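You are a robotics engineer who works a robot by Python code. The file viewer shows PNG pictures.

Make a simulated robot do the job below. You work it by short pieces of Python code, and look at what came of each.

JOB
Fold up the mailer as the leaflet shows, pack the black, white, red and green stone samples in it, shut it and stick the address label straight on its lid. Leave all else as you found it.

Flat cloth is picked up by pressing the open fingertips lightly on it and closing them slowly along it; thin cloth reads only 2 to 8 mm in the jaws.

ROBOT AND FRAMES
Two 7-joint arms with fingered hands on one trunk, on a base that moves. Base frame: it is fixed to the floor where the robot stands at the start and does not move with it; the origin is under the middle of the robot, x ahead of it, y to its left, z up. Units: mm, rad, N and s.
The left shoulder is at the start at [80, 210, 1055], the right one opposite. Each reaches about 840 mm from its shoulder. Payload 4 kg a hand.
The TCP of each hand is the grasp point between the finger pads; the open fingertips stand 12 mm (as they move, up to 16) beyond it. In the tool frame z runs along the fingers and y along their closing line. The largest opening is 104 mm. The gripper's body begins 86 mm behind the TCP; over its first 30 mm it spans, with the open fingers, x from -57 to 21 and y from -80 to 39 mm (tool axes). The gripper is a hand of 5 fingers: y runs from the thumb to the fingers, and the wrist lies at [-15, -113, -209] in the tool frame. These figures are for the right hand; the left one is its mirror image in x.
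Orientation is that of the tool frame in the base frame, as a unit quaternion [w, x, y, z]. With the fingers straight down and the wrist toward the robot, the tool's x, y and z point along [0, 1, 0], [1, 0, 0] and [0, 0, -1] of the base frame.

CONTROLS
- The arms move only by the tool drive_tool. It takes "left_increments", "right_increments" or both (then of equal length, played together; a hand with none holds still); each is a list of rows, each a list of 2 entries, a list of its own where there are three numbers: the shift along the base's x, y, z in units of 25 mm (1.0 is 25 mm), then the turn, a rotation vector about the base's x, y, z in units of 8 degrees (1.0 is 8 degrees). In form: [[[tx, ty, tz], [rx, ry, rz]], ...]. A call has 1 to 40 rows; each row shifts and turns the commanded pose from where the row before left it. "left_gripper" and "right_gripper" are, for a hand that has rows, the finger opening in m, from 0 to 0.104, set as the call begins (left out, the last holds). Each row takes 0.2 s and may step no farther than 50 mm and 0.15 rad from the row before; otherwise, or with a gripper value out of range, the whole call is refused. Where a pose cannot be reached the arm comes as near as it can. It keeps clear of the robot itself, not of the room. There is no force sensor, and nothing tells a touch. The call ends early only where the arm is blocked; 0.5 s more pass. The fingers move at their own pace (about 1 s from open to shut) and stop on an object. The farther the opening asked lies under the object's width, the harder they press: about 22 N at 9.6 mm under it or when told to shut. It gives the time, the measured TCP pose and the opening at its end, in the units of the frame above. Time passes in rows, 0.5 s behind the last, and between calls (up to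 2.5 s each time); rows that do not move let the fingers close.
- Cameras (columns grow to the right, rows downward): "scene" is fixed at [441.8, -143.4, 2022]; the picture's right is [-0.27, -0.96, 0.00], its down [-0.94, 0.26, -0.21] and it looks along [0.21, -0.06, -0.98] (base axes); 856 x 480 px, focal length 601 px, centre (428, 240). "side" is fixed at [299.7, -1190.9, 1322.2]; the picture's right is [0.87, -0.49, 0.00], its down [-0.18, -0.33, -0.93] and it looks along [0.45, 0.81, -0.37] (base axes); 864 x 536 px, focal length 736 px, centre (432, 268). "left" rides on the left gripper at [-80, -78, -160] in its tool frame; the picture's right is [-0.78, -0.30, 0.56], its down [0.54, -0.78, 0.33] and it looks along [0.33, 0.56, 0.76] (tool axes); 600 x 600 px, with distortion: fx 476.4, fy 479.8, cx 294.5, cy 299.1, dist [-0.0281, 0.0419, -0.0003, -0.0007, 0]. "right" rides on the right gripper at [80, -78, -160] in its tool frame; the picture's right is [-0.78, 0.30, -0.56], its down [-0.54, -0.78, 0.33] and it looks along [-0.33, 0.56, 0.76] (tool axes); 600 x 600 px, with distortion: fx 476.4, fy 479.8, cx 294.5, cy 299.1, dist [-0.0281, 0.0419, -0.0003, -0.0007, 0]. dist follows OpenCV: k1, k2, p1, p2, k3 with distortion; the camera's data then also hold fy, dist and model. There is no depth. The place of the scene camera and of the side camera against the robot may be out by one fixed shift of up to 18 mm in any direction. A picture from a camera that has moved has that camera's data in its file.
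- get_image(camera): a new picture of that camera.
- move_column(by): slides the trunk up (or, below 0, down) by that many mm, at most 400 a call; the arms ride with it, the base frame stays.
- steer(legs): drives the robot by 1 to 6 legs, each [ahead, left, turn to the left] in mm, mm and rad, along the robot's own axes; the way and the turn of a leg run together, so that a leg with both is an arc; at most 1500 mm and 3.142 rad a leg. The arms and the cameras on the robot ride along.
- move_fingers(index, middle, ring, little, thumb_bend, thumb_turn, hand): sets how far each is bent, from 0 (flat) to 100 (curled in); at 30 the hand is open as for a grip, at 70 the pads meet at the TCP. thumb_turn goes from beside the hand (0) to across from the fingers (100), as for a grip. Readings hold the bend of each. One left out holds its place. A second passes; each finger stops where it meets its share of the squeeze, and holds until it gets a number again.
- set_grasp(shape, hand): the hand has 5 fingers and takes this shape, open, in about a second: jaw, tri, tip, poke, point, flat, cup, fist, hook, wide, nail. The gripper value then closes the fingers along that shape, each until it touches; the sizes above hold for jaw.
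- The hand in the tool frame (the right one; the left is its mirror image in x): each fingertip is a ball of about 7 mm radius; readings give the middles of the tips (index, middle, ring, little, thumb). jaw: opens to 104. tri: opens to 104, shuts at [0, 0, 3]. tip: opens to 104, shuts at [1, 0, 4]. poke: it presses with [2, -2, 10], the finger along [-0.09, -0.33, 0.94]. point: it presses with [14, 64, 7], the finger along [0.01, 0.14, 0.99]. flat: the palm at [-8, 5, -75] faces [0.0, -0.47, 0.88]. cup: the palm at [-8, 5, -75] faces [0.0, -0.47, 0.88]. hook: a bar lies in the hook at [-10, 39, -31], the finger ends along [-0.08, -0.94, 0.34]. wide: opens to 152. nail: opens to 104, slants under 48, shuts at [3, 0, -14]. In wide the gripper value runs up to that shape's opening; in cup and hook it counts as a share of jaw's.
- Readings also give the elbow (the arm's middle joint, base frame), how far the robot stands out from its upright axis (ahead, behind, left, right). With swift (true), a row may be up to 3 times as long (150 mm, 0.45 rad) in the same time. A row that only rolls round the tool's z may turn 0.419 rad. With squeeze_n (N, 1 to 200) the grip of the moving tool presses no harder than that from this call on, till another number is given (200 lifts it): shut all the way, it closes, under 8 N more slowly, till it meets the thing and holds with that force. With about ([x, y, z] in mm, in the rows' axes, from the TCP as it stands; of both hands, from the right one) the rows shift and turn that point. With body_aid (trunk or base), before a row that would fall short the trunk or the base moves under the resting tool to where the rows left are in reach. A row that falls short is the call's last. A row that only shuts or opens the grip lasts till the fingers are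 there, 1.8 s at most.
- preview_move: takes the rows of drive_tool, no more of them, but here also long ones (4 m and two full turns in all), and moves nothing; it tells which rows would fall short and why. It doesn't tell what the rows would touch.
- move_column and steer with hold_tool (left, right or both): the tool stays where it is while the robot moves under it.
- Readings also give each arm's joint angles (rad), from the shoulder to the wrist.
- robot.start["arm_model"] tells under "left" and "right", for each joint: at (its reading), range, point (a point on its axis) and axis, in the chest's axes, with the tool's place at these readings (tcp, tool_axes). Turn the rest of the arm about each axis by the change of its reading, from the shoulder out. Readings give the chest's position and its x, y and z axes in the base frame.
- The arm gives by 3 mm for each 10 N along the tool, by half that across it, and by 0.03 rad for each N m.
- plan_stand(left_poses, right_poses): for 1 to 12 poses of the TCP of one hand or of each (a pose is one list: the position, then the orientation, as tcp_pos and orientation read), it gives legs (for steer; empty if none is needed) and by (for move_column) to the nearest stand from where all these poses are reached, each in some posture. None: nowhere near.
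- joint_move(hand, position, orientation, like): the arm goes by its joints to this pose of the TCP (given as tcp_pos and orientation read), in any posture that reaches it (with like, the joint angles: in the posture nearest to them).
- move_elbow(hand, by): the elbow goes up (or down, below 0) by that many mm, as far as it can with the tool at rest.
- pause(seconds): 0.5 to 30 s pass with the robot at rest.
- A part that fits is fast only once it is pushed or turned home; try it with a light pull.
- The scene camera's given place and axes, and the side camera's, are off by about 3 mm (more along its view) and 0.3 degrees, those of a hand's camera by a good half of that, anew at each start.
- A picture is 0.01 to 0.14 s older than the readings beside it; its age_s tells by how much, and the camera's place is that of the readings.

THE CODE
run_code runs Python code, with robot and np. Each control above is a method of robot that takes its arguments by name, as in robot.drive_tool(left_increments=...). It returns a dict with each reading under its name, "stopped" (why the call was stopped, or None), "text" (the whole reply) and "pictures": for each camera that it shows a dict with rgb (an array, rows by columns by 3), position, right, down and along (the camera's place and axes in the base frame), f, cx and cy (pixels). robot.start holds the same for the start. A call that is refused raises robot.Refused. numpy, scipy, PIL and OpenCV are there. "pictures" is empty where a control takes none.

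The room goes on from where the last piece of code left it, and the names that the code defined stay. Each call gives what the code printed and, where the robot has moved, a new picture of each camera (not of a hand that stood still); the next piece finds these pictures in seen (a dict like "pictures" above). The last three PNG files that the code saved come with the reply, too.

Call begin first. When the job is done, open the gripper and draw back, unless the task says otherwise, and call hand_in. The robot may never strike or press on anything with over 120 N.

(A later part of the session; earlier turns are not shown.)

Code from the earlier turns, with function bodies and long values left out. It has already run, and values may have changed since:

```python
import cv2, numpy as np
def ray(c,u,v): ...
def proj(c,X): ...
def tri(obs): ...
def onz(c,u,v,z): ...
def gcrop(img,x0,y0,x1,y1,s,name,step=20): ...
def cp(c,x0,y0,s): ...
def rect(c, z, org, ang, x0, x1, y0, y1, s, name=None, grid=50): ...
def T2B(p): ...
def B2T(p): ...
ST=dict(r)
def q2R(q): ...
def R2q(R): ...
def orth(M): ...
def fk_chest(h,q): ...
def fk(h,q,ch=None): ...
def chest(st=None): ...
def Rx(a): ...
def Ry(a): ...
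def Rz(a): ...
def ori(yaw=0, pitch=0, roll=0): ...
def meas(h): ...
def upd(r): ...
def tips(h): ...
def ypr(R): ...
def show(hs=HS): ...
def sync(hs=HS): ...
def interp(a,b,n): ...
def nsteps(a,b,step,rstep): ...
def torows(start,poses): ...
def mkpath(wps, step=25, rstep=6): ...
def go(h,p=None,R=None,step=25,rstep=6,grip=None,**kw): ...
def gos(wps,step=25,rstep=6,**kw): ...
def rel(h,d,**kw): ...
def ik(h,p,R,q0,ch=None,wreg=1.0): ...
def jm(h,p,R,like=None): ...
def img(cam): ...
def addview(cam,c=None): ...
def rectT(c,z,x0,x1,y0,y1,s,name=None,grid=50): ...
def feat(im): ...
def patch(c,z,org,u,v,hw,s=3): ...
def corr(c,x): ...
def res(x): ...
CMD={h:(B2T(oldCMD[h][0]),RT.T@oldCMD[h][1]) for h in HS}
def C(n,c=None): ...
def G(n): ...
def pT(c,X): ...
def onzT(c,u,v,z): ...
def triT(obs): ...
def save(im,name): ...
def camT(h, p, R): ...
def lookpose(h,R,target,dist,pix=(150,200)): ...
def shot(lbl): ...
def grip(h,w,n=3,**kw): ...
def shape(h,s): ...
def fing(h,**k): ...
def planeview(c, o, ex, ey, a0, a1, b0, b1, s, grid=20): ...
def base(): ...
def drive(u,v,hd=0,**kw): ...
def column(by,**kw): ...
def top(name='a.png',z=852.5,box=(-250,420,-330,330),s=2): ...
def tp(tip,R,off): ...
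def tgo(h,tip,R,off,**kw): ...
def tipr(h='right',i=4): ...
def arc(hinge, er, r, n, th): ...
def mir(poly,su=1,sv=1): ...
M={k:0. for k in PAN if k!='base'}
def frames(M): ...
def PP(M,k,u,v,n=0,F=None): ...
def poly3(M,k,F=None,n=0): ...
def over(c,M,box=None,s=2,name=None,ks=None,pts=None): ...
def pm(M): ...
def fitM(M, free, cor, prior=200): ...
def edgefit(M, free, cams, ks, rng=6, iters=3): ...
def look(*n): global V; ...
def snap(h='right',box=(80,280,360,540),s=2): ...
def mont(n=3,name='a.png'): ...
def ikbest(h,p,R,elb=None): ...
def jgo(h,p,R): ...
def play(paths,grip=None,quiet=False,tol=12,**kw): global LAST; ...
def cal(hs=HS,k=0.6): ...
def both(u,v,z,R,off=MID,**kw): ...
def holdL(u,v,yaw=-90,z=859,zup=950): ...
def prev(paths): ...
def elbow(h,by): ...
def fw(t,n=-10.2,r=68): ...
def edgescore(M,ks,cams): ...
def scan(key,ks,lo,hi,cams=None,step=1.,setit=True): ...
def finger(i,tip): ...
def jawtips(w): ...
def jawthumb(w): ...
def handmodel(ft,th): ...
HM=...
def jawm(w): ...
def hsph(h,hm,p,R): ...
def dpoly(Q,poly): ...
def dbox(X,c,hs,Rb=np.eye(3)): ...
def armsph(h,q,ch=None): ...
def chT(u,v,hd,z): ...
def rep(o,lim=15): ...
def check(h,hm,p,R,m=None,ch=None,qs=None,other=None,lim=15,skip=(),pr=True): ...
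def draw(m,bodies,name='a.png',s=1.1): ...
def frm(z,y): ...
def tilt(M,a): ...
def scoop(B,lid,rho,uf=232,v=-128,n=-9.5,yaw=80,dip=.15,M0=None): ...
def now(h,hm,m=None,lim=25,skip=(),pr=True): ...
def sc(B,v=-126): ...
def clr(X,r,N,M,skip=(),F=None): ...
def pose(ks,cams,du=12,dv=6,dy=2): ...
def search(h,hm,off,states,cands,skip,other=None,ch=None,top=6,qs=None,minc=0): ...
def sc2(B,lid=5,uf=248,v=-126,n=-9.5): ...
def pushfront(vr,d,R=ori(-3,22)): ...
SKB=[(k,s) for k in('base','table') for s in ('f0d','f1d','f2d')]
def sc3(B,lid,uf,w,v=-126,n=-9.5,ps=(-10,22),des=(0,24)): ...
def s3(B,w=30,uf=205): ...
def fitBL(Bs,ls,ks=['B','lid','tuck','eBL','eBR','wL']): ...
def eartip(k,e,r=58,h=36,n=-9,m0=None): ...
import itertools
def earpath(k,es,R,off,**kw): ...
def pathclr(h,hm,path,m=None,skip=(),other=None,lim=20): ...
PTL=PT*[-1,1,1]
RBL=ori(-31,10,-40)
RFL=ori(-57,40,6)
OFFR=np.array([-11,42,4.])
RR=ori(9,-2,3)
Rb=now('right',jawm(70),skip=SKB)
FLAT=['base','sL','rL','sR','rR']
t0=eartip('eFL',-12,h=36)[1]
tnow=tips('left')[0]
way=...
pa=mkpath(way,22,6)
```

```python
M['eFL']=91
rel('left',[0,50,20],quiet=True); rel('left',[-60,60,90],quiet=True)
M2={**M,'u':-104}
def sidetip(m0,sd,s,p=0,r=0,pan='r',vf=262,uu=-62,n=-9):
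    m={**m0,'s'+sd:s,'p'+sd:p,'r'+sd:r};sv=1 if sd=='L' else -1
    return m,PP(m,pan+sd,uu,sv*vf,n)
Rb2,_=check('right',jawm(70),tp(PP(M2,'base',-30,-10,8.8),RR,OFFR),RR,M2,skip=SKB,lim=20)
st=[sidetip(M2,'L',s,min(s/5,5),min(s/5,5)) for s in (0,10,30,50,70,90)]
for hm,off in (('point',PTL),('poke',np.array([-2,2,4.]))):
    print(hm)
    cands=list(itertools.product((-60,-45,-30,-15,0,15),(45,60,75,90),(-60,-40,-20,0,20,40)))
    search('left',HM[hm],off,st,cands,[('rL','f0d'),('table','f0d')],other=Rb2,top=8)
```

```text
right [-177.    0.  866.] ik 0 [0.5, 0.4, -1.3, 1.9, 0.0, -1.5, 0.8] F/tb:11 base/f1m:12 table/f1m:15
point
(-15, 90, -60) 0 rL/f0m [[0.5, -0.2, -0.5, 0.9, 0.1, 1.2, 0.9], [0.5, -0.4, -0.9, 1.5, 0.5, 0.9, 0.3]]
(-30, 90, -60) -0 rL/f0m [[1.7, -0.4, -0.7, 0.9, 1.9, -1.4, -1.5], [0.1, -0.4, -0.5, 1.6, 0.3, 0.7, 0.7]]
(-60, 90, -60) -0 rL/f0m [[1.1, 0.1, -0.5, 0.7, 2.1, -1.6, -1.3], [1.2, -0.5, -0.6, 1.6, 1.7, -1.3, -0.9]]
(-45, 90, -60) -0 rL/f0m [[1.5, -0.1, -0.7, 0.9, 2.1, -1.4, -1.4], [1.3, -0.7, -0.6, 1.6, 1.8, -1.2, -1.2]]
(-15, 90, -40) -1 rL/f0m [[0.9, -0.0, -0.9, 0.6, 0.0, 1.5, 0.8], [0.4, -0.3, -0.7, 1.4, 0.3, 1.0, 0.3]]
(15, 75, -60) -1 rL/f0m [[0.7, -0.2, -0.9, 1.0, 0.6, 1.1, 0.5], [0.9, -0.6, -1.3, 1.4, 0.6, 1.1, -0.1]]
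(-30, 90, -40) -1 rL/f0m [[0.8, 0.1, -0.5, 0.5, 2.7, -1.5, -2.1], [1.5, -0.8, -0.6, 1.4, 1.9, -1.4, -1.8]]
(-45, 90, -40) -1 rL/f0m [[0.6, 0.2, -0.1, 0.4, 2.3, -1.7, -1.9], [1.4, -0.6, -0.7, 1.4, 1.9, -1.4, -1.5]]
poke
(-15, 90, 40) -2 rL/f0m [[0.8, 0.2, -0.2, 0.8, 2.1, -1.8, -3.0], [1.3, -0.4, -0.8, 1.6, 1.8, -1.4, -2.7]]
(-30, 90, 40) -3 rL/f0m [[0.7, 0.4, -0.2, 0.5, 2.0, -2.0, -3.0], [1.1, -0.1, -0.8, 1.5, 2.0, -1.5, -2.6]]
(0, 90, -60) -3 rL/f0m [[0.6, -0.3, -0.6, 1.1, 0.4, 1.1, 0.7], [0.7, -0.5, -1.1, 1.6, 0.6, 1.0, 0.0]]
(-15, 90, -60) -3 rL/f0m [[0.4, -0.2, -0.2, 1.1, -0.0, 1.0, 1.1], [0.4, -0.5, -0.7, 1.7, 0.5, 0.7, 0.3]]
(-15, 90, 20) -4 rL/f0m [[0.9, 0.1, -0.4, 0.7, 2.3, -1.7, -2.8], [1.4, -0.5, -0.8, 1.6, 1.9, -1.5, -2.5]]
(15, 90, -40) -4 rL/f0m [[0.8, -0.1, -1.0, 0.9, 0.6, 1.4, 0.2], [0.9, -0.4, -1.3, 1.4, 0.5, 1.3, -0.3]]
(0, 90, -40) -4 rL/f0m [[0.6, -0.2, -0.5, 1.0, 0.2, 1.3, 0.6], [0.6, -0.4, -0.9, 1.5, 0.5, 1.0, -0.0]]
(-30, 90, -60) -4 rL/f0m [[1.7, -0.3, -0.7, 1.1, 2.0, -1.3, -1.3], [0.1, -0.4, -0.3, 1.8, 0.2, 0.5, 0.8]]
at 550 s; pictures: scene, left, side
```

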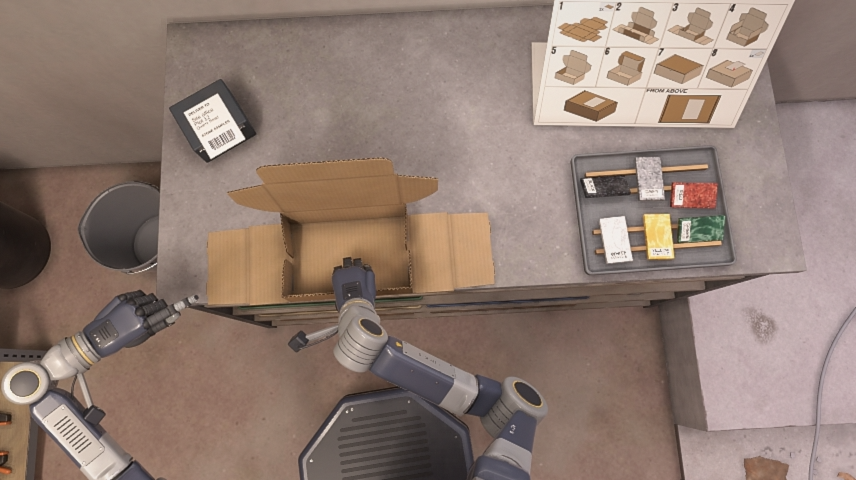

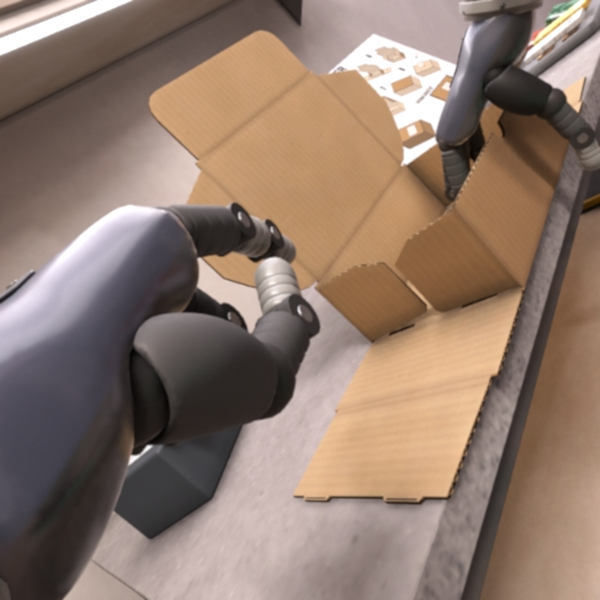

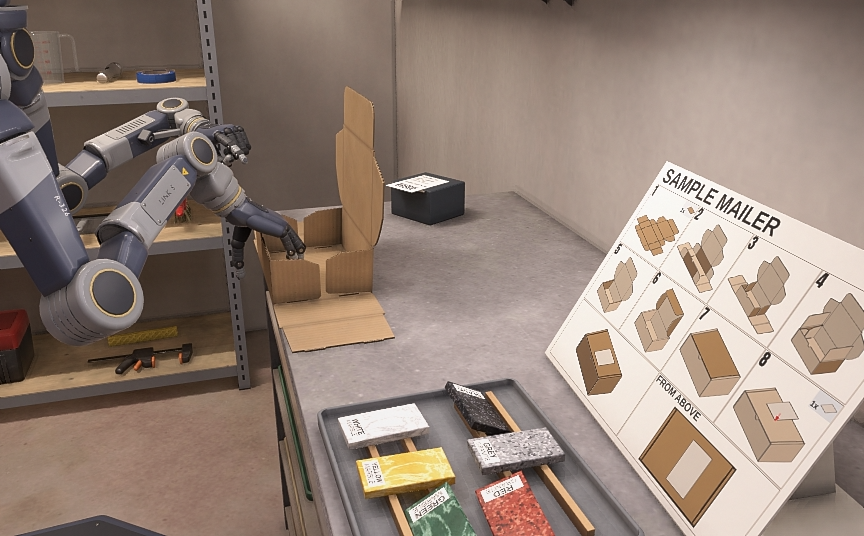

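```python
rel('right',[0,0,8],step=4,quiet=True); rel('right',[0,0,6],step=4,quiet=True); cal('right')
tp_=tips('right');print(np.round(tp_,1))
Rb_,tb=frames(M)['base'];loc=(tp_-tb)@Rb_;print(np.round(loc,1))
d=loc[:3,0].min()-(-77+7.3)
pa=mkpath([{'right':(CMD['right'][0]+Rb_@[-d+3,0,0],None)}],8)
pathclr('right',jawm(70),pa['right'],skip=SKB)
play(pa,quiet=True); rel('right',Rb_@[-3-16,0,0],step=3); rel('right',Rb_@[10,0,0],step=5,quiet=True)
look();M['u']-=16
pose(FLAT,['scene','side'],8,6,3);scan('F',['F','eFL','eFR'],80,98,cams=['left'],step=.5)
save(over(V['left'],M,None,1.5),'a.png');save(over(V['scene'],M,(200,140,520,320),3),'b.png')
```

```text
[[-123.4   21.4  867.6]
 [-118.6    5.2  867.7]
 [-116.   -11.6  869.2]
 [-111.6  -27.1  882.7]
 [-205.4    1.6  872.4]]
[[ -35.5   15.2   16.1]
 [ -31.1   -1.2   16.2]
 [ -29.   -18.1   17.7]
 [ -25.1  -33.6   31.2]
 [-118.    -2.4   20.9]]
right 4 rows: F/f0p@3:1 base/f1m@0:19
right p [-213.4    7.9  873.2] ypr [ 9.1 -2.2  3. ] err [0.1 0.9 0.4] dR 0.0 w 69.5 q [0.59, 0.41, -1.44, 1.97, -0.02, -1.58, 0.89]
pose {'u': -101.0, 'v': 7.8, 'yaw': 1.9}
F [(87.5, 21.5), (98.0, 0.0), (94.5, -1.1)]
at 556 s; pictures: scene, right, side, a.png, b.png
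```

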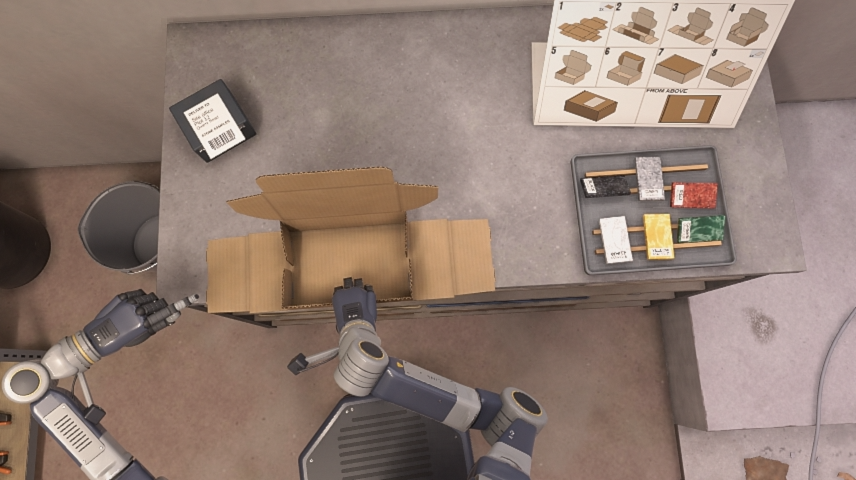

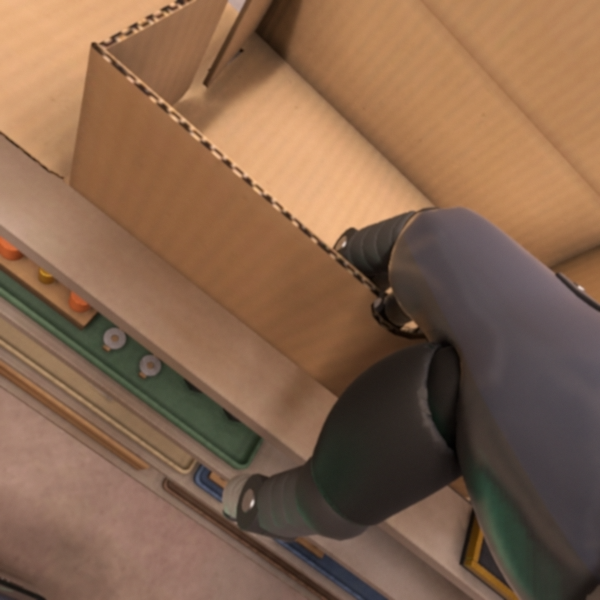

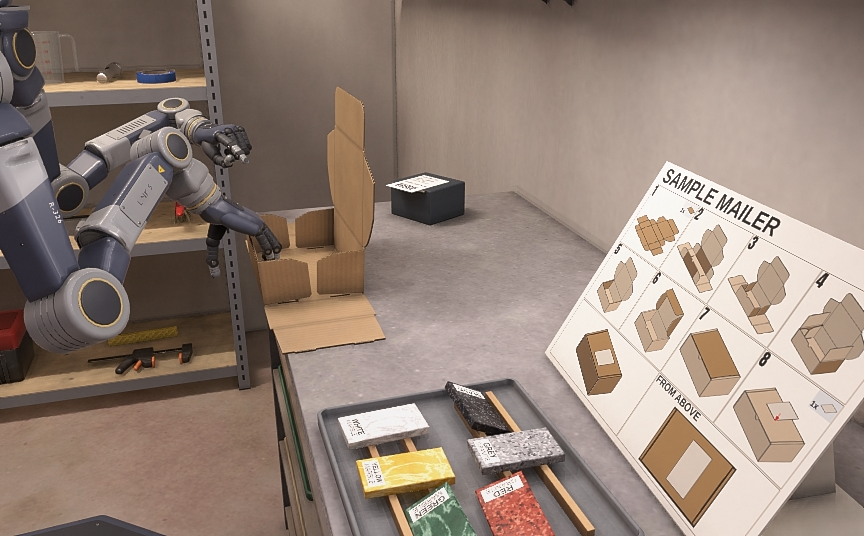

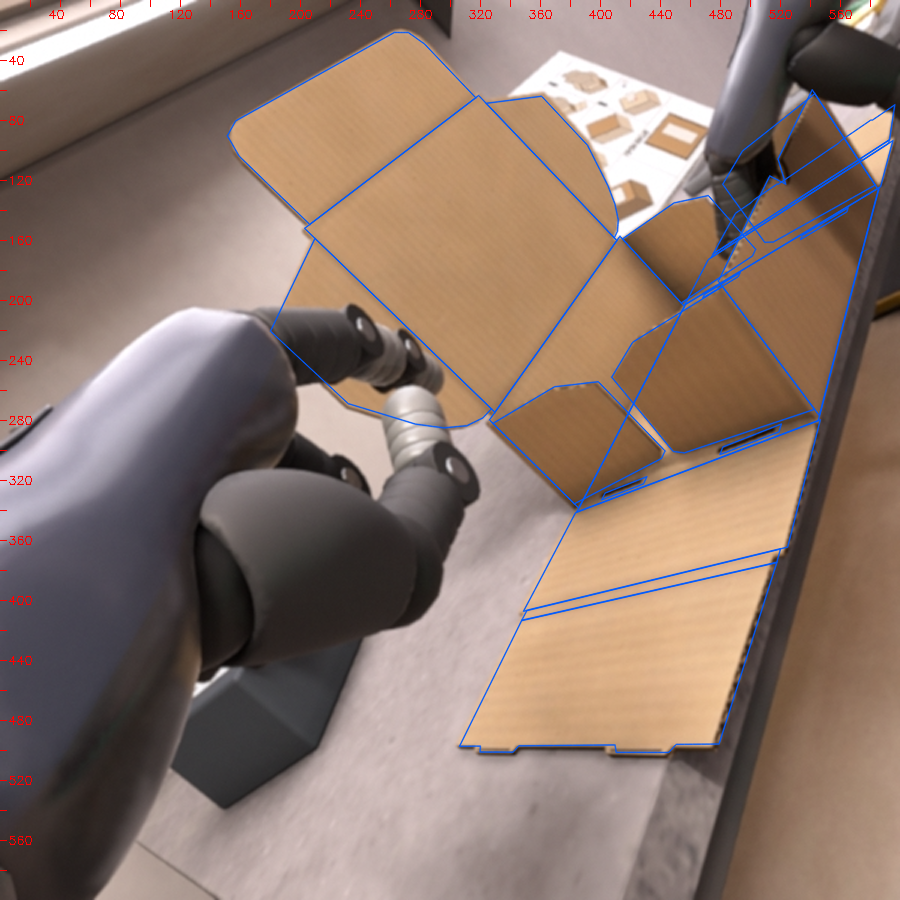

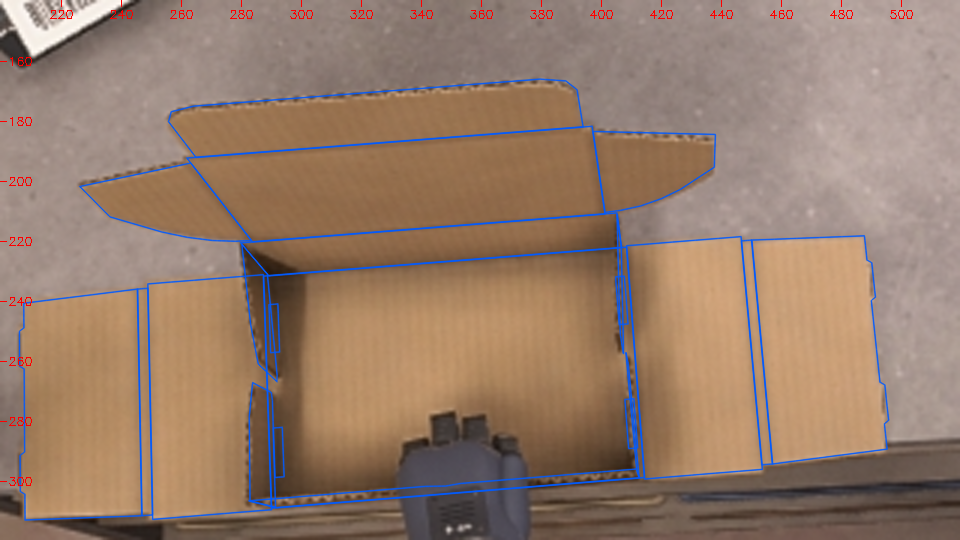

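```python
th=PP(M,'base',-28,-20,8.8)
Rb2,_=check('right',jawm(70),tp(th,RR,OFFR),RR,M,skip=SKB,lim=20)
RA=ori(-40,88,-50);q=np.array(ST['left_joint angles'])
for s in (0,10,30,50,70,90):
    m,t=sidetip(M,'L',s,min(s/5,5),min(s/5,5),uu=-61)
    _,q=check('left','point',tp(t,RA,PTL),RA,m,qs=q,other=Rb2,lim=25)
def vpose(sd,s,phi,d=52,ht=32,u0=-12,pmax=48,wmax=96,m0=None,pr=.5,sq=0):
    # pinch pose for the V of side wall and roll panel; returns model, TCP, R, opening
    m={**(m0 or M),'s'+sd:s,'p'+sd:phi*pr,'r'+sd:phi*(1-pr)};sv=1 if sd=='L' else -1
    Rb,_=frames(m)['base'];T=PP(m,'s'+sd,u0,sv*(123+ht),-10);Fp=PP(m,'r'+sd,u0,sv*(208+d),-9)
    y=(Fp-T)@Rb;D=np.linalg.norm(y);pit=np.degrees(np.arctan2(y[2],-sv*y[1]))
    if pit>pmax or D>wmax+15: 
        pit=min(pit,pmax);D=min(D,wmax+15)
    R=Rb@ori(-sv*90,pit,0);w=D-15
    return m,Fp-R@[0,7+w/2,3.5],R,w-sq
q=None
for s,phi in ((55,6),(70,8),(90,10),(90,40),(90,70),(90,90),(90,110),(90,135),(90,160),(90,180)):
    m,p,R,w=vpose('L',s,phi);print(s,phi,'w %.0f'%w,end=' ')
    _,q=check('left',jawm(w),p,R,m,qs=q,other=Rb2,lim=18)
    o=clr(*Rb2,m,SKB);print('     hold:',rep({k:o[k] for k in ('rL','sL')},40))
```

```text
right [-171.   -9.  866.] ik 0 [0.6, 0.4, -1.3, 1.9, 0.0, -1.5, 0.8] F/tb:3 base/f1m:12 table/f1m:15
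left [-197.  237.  790.] ik 0 [1.2, -0.0, -0.6, 0.7, 2.3, -1.5, -1.7] rL/f0m:-1 table/f0d:2
left [-197.  236.  818.] ik 0 [1.2, -0.1, -0.5, 0.9, 2.2, -1.4, -1.5] rL/f0d:0 table/f0d:16
left [-196.  219.  870.] ik 0 [1.2, -0.3, -0.4, 1.2, 2.1, -1.3, -1.4] rL/f0d:0
left [-195.  187.  907.] ik 0 [1.1, -0.4, -0.5, 1.4, 2.1, -1.2, -1.3] rL/f0d:0
left [-194.  145.  930.] ik 0 [1.1, -0.5, -0.5, 1.5, 2.0, -1.2, -1.4] rL/f0d:0
left [-192.   97.  939.] ik 0 [1.1, -0.6, -0.6, 1.6, 2.0, -1.1, -1.5] rL/f0d:0 sL/f2p:13 F/f2p:14 eFL/f2p:14 pL/f1p:15
55 6 w 91 left [-121.  249.  926.] ik 0 [0.5, 0.9, -0.4, 0.5, 1.7, -2.0, -1.9] rL/f1m:-2
     hold: 
70 8 w 91 left [-120.  216.  944.] ik 0 [0.5, 0.8, -0.4, 0.7, 1.7, -1.9, -1.7] rL/f0d:-0
     hold: 
90 10 w 91 left [-118.  167.  952.] ik 0 [0.5, 0.8, -0.4, 0.8, 1.7, -1.8, -1.6] rL/f0d:-0
     hold: 
90 40 w 91 left [-117.  139.  945.] ik 0 [0.4, 0.7, -0.4, 0.9, 1.7, -1.8, -1.6] rL/f0d:-0
     hold: 
90 70 w 83 left [-117.  116.  928.] ik 0 [0.4, 0.7, -0.4, 0.9, 1.7, -1.7, -1.6] rL/f0d:-0 sL/td:7 eFL/td:11
     hold: rL/palm:38
90 90 w 75 left [-116.  109.  916.] ik 0 [0.4, 0.7, -0.4, 0.9, 1.6, -1.7, -1.6] rL/f0d:-0 sL/td:0 eFL/td:5 eBL/td:15
     hold: rL/palm:33
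90 110 w 64 left [-116.  108.  907.] ik 0 [0.4, 0.7, -0.5, 1.0, 1.5, -1.6, -1.5] rL/f0d:-0 sL/td:0 eFL/td:5 eBL/td:15 pL/tm:17
     hold: rL/f0p:37
90 135 w 47 left [-116.  111.  896.] ik 0 [0.4, 0.7, -0.6, 1.1, 1.3, -1.6, -1.4] rL/f0d:-0 sL/td:0 eFL/td:5 pL/tm:11 eBL/td:15
     hold: 
90 160 w 28 left [-117.  118.  888.] ik 0 [0.3, 0.8, -0.7, 1.2, 1.1, -1.6, -1.2] sL/td:-0 rL/f1d:0 eFL/td:4 pL/tb:5 eBL/td:15
     hold: 
90 180 w 12 left [-117.  126.  884.] ik 0 [0.3, 0.8, -0.8, 1.2, 1.0, -1.7, -1.1] sL/tm:-1 pL/tm:-1 eBL/f1d:0 rL/f0d:0 eFL/f0d:3 base/f0d:17
     hold:
at 556 s; pictures: none, as the robot has not moved
```

```python
th=PP(M,'base',-35,-20,8.8)
tgo('right',th+[0,0,10],RR,OFFR,step=10,quiet=True);cal('right');print(np.round(tips('right')[:3],1))
rel('right',[0,0,-(tips('right')[:3,2].min()-860.3)-8.5],step=4)
Rb=now('right',jawm(70),skip=SKB)
RA=ori(-40,89,-50)
t0=sidetip(M,'L',0,uu=-61)[1];print(t0)
way=[{'left':(tp(t0+[-70,40,70],RA,PTL),RA)},{'left':(tp(t0+[-50,25,-6],RA,PTL),RA)},{'left':(tp(t0+[-22,12,-6],RA,PTL),RA)}]
pa=mkpath(way,22,6)
if pathclr('left','point',pa['left'],other=Rb,lim=30)>4:
    prev(pa) if len(pa['left'])<=40 else None
    play(pa);cal('left');print(tips('left')[0]);now('left','point')
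    look();save(over(V['left'],M,None,1.5),'a.png')
```

```text
[[-136.2    2.5  870.1]
 [-133.6  -13.2  869.6]
 [-129.5  -29.9  871.3]]
right p [-178.4   -8.3  866. ] ypr [ 9.3 -0.6  3. ] err [-1.   1.2  8. ] dR 1.5 w 70.6 q [0.65, 0.44, -1.41, 1.9, 0.02, -1.47, 0.82]
right now: F/tb:11 base/f1m:13 table/f1m:16
[-170.7  267.6  842.5]
left 20 rows: rL/f0d@19:9 table/f0d@19:24
every row is in reach
left fingertips at the last pose, as now bent (base frame): [[649.0, 245.0, 835.0], [584.0, 268.0, 772.0], [586.0, 277.0, 759.0], [590.0, 285.0, 750.0], [611.0, 250.0, 818.0]]
left p [-218.4  250.4  783.6] ypr [-40.1  89.1 -50.3] err [-0.3  1.9 -0.2] dR 0.3 w 96.1 q [1.31, -0.02, -0.63, 0.69, 2.26, -1.54, -1.63]
[-192.3  279.5  834.5]
left now: rL/f0d:9 table/f0d:24
at 564 s; pictures: scene, right, left, side, a.png
```

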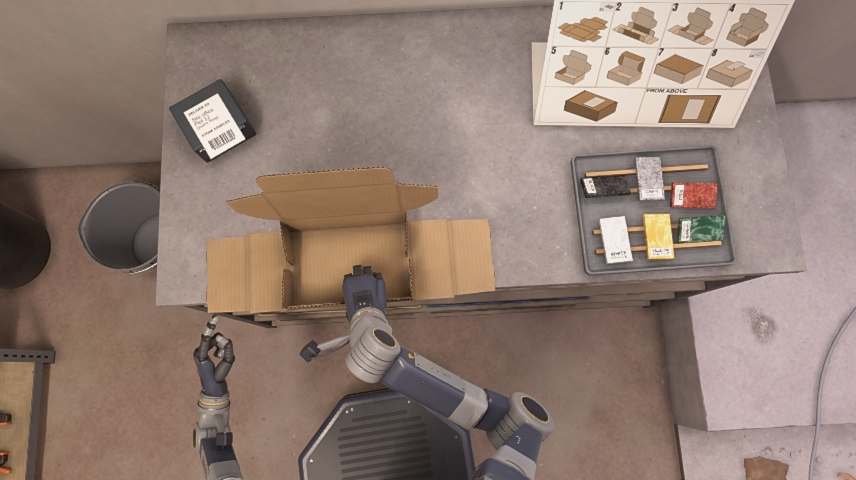

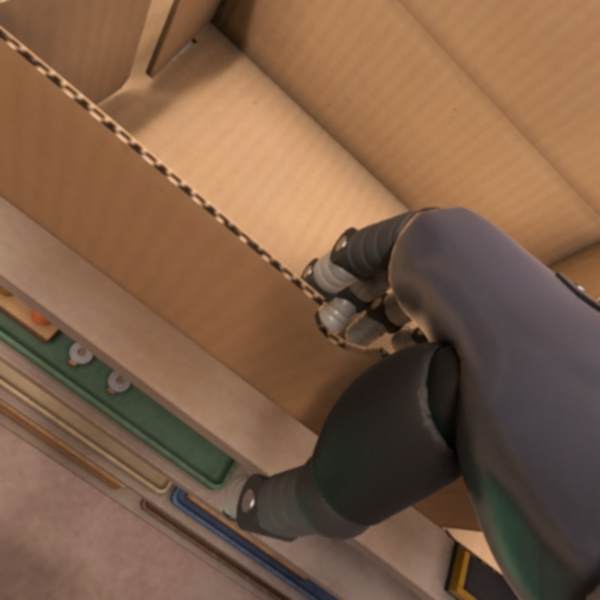

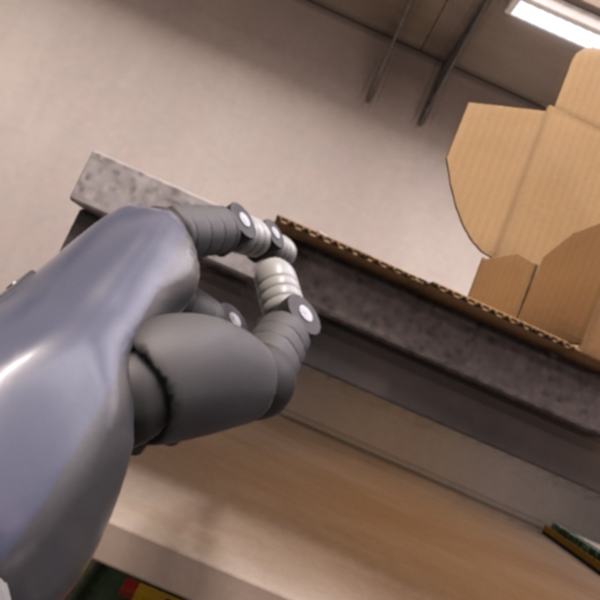

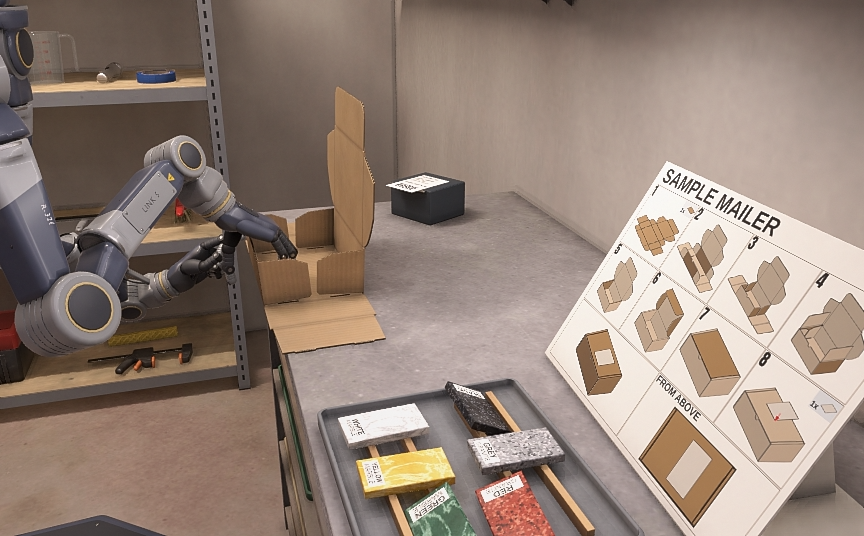

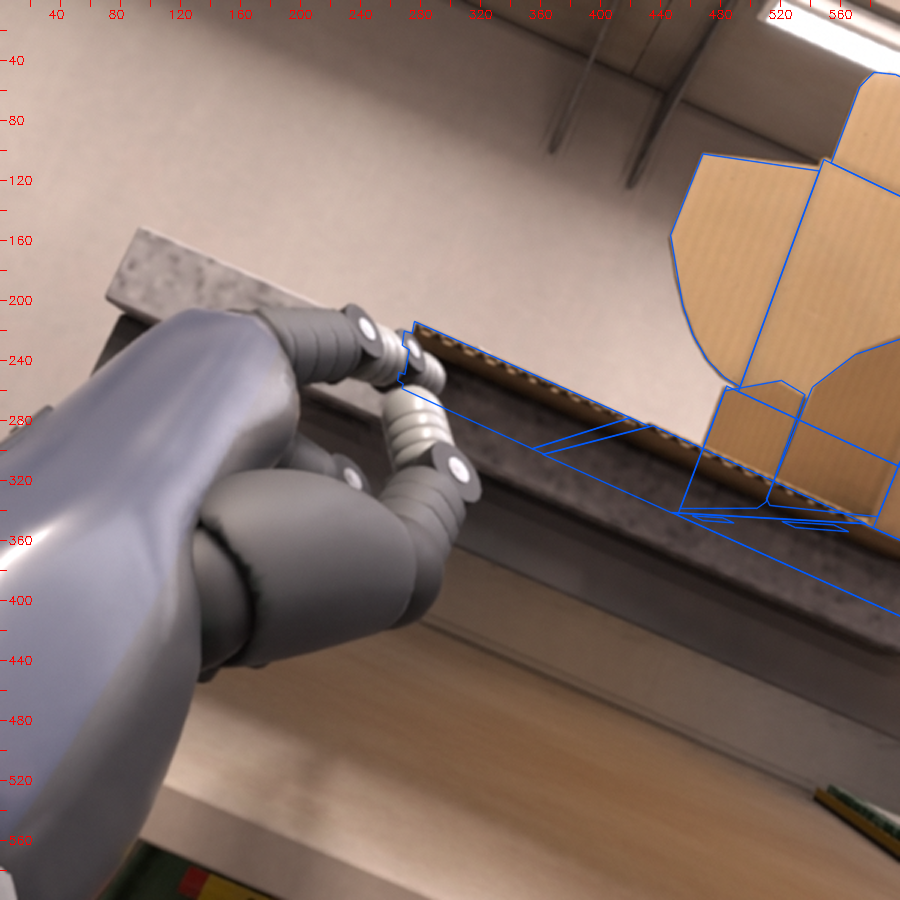

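```python
def liftpath(sd,ss,R,off,vf=258,bend=5):
    out=[]
    for s in ss:
        b=min(s/5,1)*min(s/4,bend);m,t=sidetip(M,sd,s,b,b,vf=vf,uu=np.interp(s,[0,9,25],[-61,-61,-48]))
        out.append((tp(t,R,off),R))
    return out
t0=sidetip(M,'L',0,vf=258,uu=-61)[1]
tgo('left',t0+[-1,0,-5],RA,PTL,step=6,quiet=True);print(tips('left')[0])
play({'left':liftpath('L',[0,2,4,6,9,12,16,20,24,28,32,36,40,45],RA,PTL)})
look();m={**M,'sL':45,'pL':5,'rL':5}
save(over(V['left'],m,None,1.5),'a.png');save(over(V['scene'],m,(200,140,520,320),3),'b.png');save(over(V['right'],m,None,1.5),'c.png')
```

```text
[-172.   262.7  835. ]
left p [-181.7  193.9  896.1] ypr [-39.8  88.9 -50.2] err [-0.   0.3  1. ] dR 0.3 w 0.0 q [1.24, -0.35, -0.56, 1.33, 2.06, -1.25, -1.37]
at 569 s; pictures: scene, left, side, a.png, b.png, c.png
```

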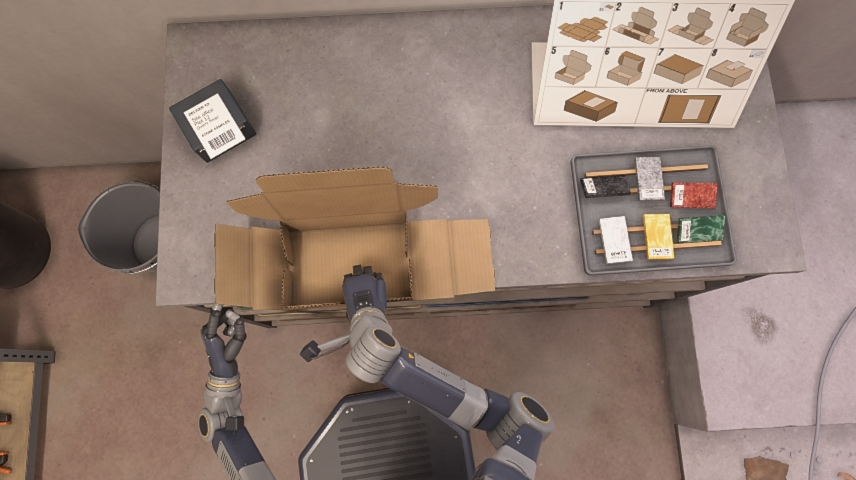

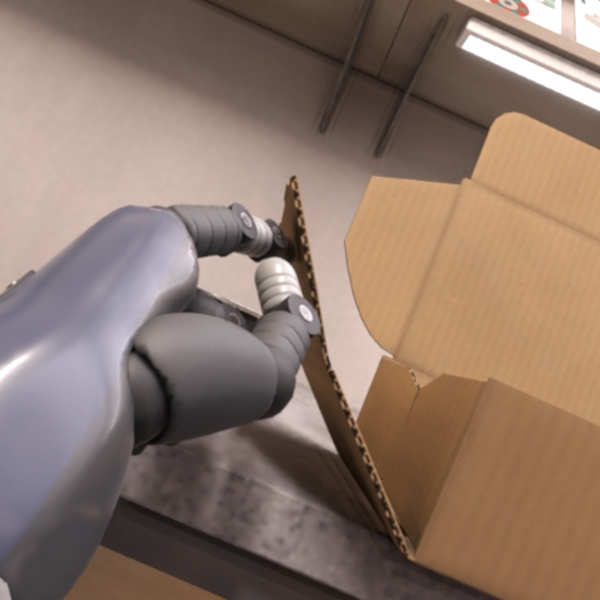

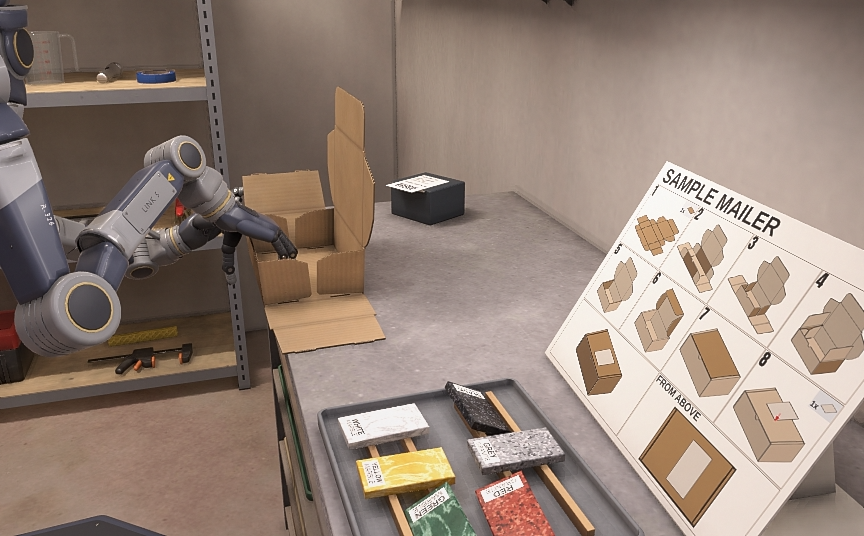

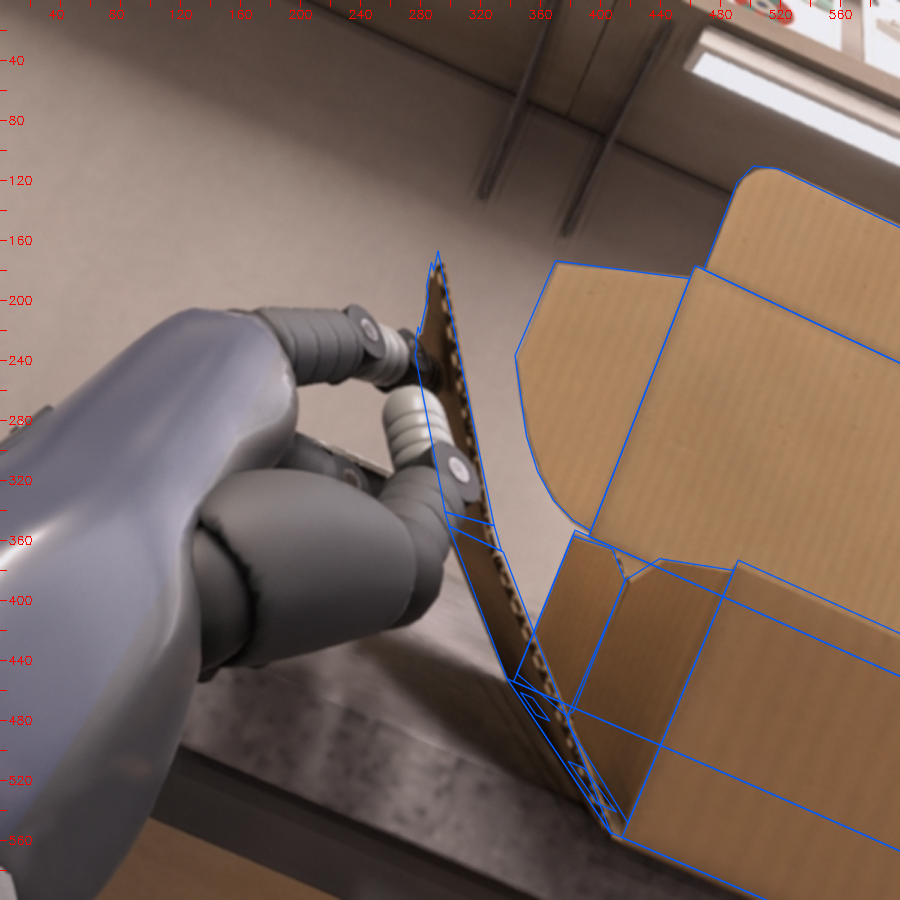

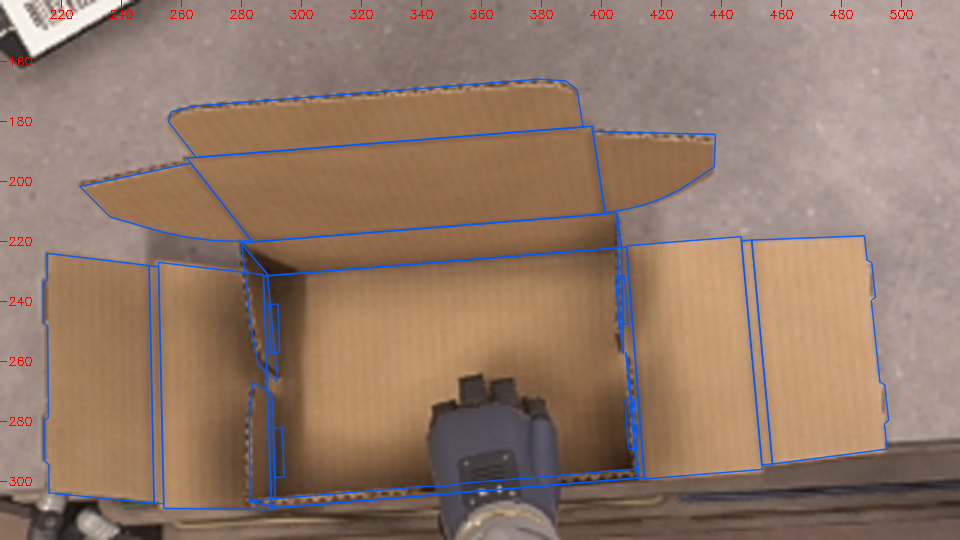

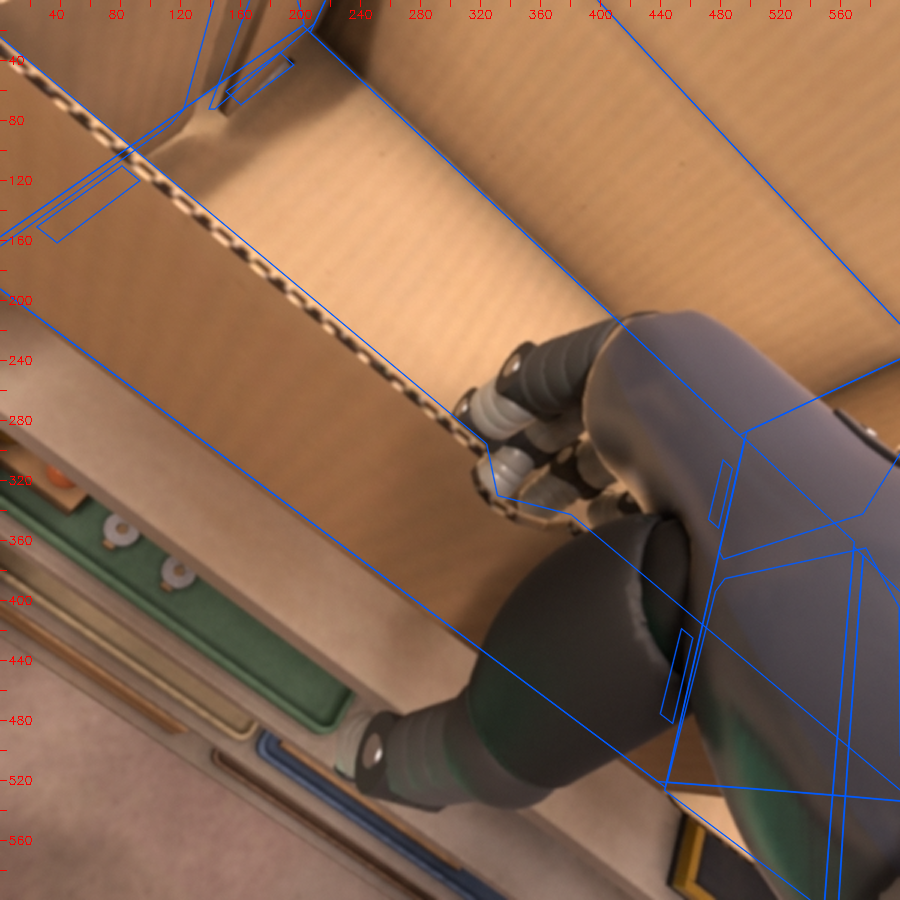

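```python
def lifts(sd,sp,R,off,vf=258,uu=-52):
    return [(m,tp(t,R,off),R) for m,t in (sidetip(M,sd,s,ph/2,ph/2,vf=vf,uu=uu) for s,ph in sp)]
q=np.array(ST['left_joint angles'])
for m,p,R in lifts('L',[(70,12),(90,12),(90,30),(90,50),(90,70)],RA,PTL):
    _,q=check('left','point',p,R,m,qs=q,other=Rb,lim=40)
play({'left':[x[1:] for x in lifts('L',[(s,10+(s-45)/20) for s in np.arange(49,89.1,4)]+[(90,16),(90,22)],RA,PTL)]})
look();m={**M,'sL':90,'pL':11,'rL':11}
save(over(V['left'],m,None,1.5),'a.png');save(over(V['scene'],m,(200,140,520,320),3),'b.png')
```

```text
left [-184.  142.  927.] ik 0 [1.2, -0.5, -0.6, 1.5, 2.0, -1.2, -1.4] rL/f0d:0 pL/tm:16 sL/f1m:18 F/tm:33 eFL/tm:35
left [-182.   95.  935.] ik 0 [1.2, -0.6, -0.6, 1.5, 2.0, -1.1, -1.5] rL/f0d:0 F/f1p:4 sL/f1p:5 pL/f1p:5 eFL/f1m:6
left [-182.   79.  931.] ik 0 [1.2, -0.6, -0.7, 1.5, 2.0, -1.1, -1.5] F/f2p:-4 eFL/f2p:-4 sL/f2p:-1 rL/f0d:0 pL/f2p:5
left [-181.   62.  922.] ik 0 [1.2, -0.6, -0.7, 1.4, 2.0, -1.2, -1.6] F/f2p:-4 eFL/f3p:-0 rL/f0d:0 sL/f3p:2 pL/f2p:14 base/f3m:33
left [-181.   50.  908.] ik 0 [1.2, -0.6, -0.7, 1.4, 2.0, -1.2, -1.7] F/f2p:-3 rL/f0d:0 eFL/f3p:5 sL/f3p:7 pL/f0p:16 base/f3m:22 table/f3p:37
left p [-182.9   87.3  934.9] ypr [-39.7  89.1 -50.3] err [-0.8  1.2  1.5] dR 0.5 w 0.0 q [1.22, -0.64, -0.65, 1.51, 1.97, -1.16, -1.51]
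at 572 s; pictures: scene, left, side, a.png, b.png
```

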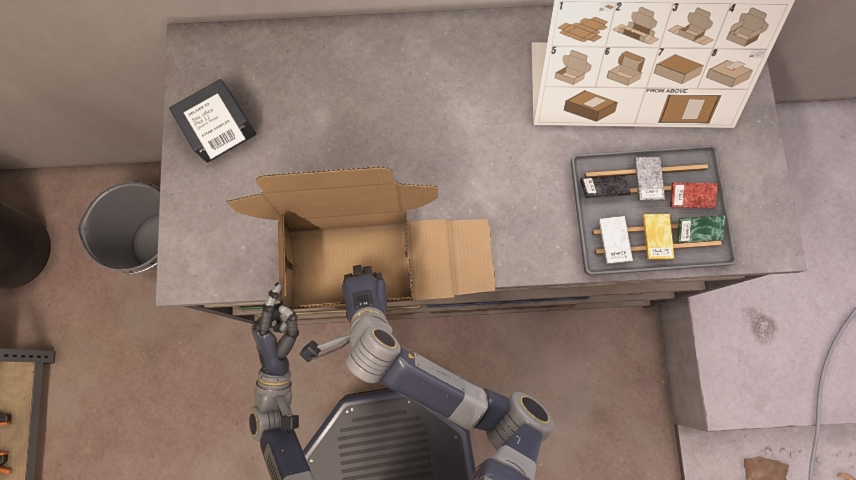

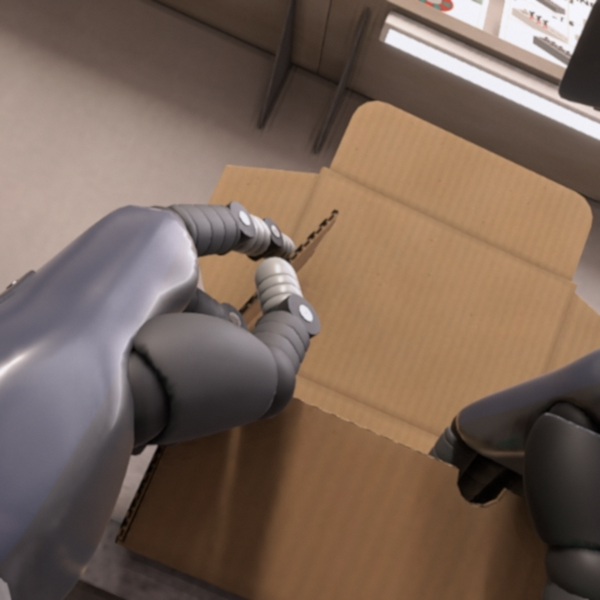

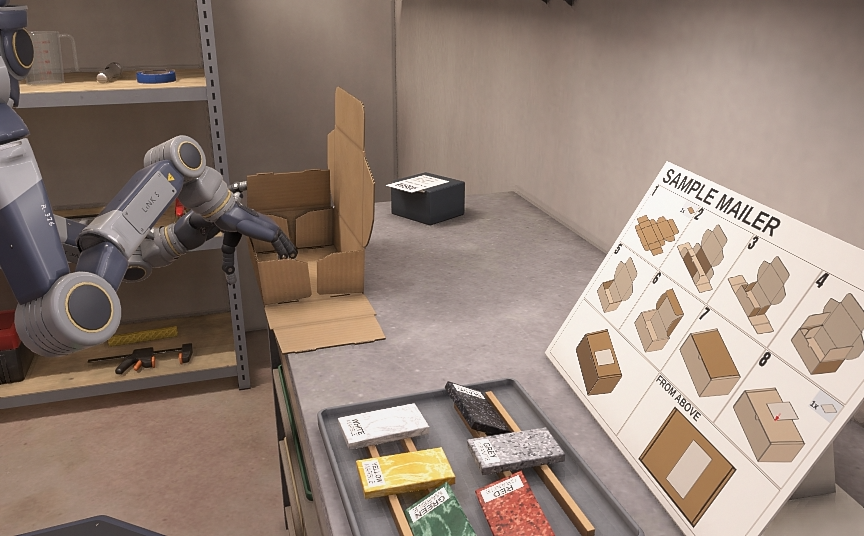

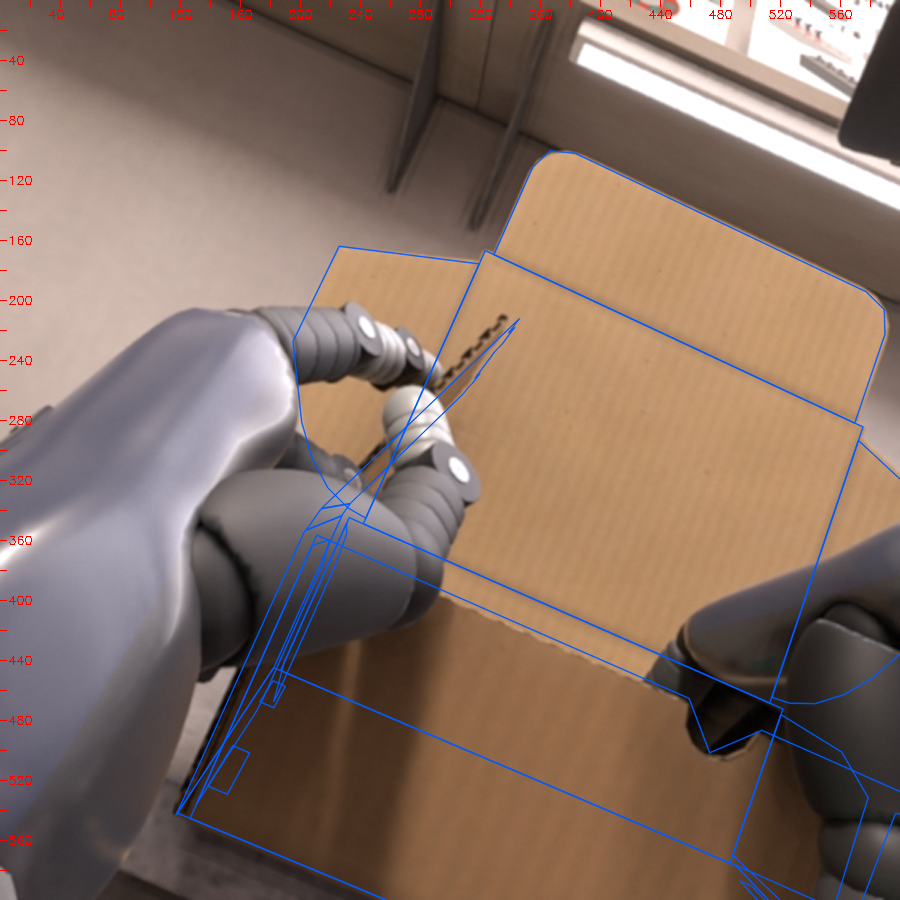

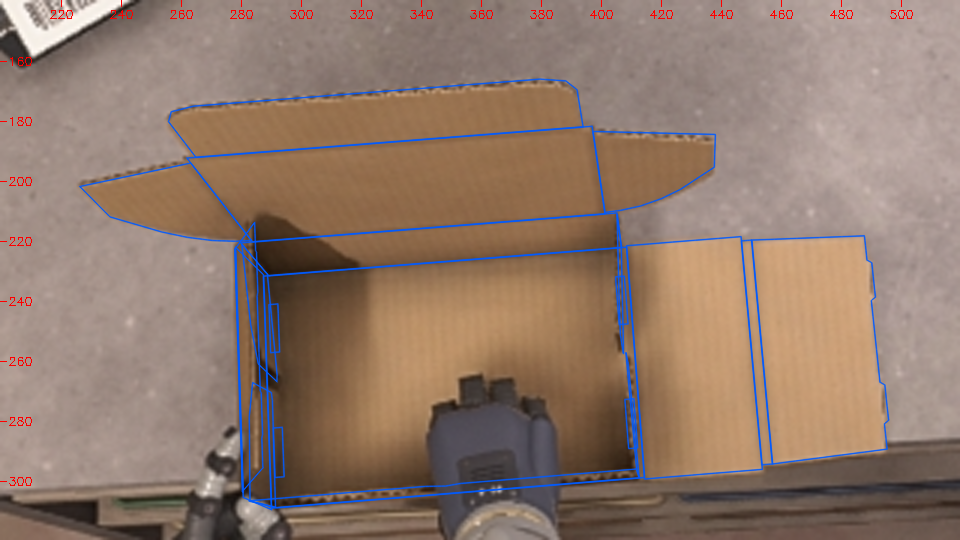

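```python
play({'left':[x[1:] for x in lifts('L',[(90,14)]+[(s,8) for s in np.arange(87,44,-4)],RA,PTL,uu=-56)]},quiet=True)
rel('left',[-60,40,0],quiet=True)
look()
def fitside(sd,ss,phs,cams,pr=(.5,)):
    cs=[V[c] for c in cams];best=[]
    for s in ss:
        for ph in phs:
            for f in pr: best.append((float(edgescore({**M,'s'+sd:s,'p'+sd:ph*f,'r'+sd:ph*(1-f)},['s'+sd,'r'+sd],cs)),float(s),float(ph),f))
    best.sort(reverse=True);print([(round(a,1),b,c,d) for a,b,c,d in best[:6]]);_,s,ph,f=best[0]
    M.update({'s'+sd:s,'p'+sd:ph*f,'r'+sd:ph*(1-f)})
fitside('L',np.arange(46,76,1.),np.arange(-2,16,2.),['left','scene','side'])
save(over(V['left'],M,None,1.5),'a.png');save(over(V['scene'],M,(200,140,520,320),3),'b.png')
```

```text
[(140.8, 56.0, 2.0, 0.5), (138.8, 55.0, 6.0, 0.5), (138.8, 56.0, 4.0, 0.5), (138.6, 55.0, 4.0, 0.5), (138.1, 58.0, -2.0, 0.5), (137.2, 57.0, 0.0, 0.5)]
at 576 s; pictures: scene, left, side, a.png, b.png
```

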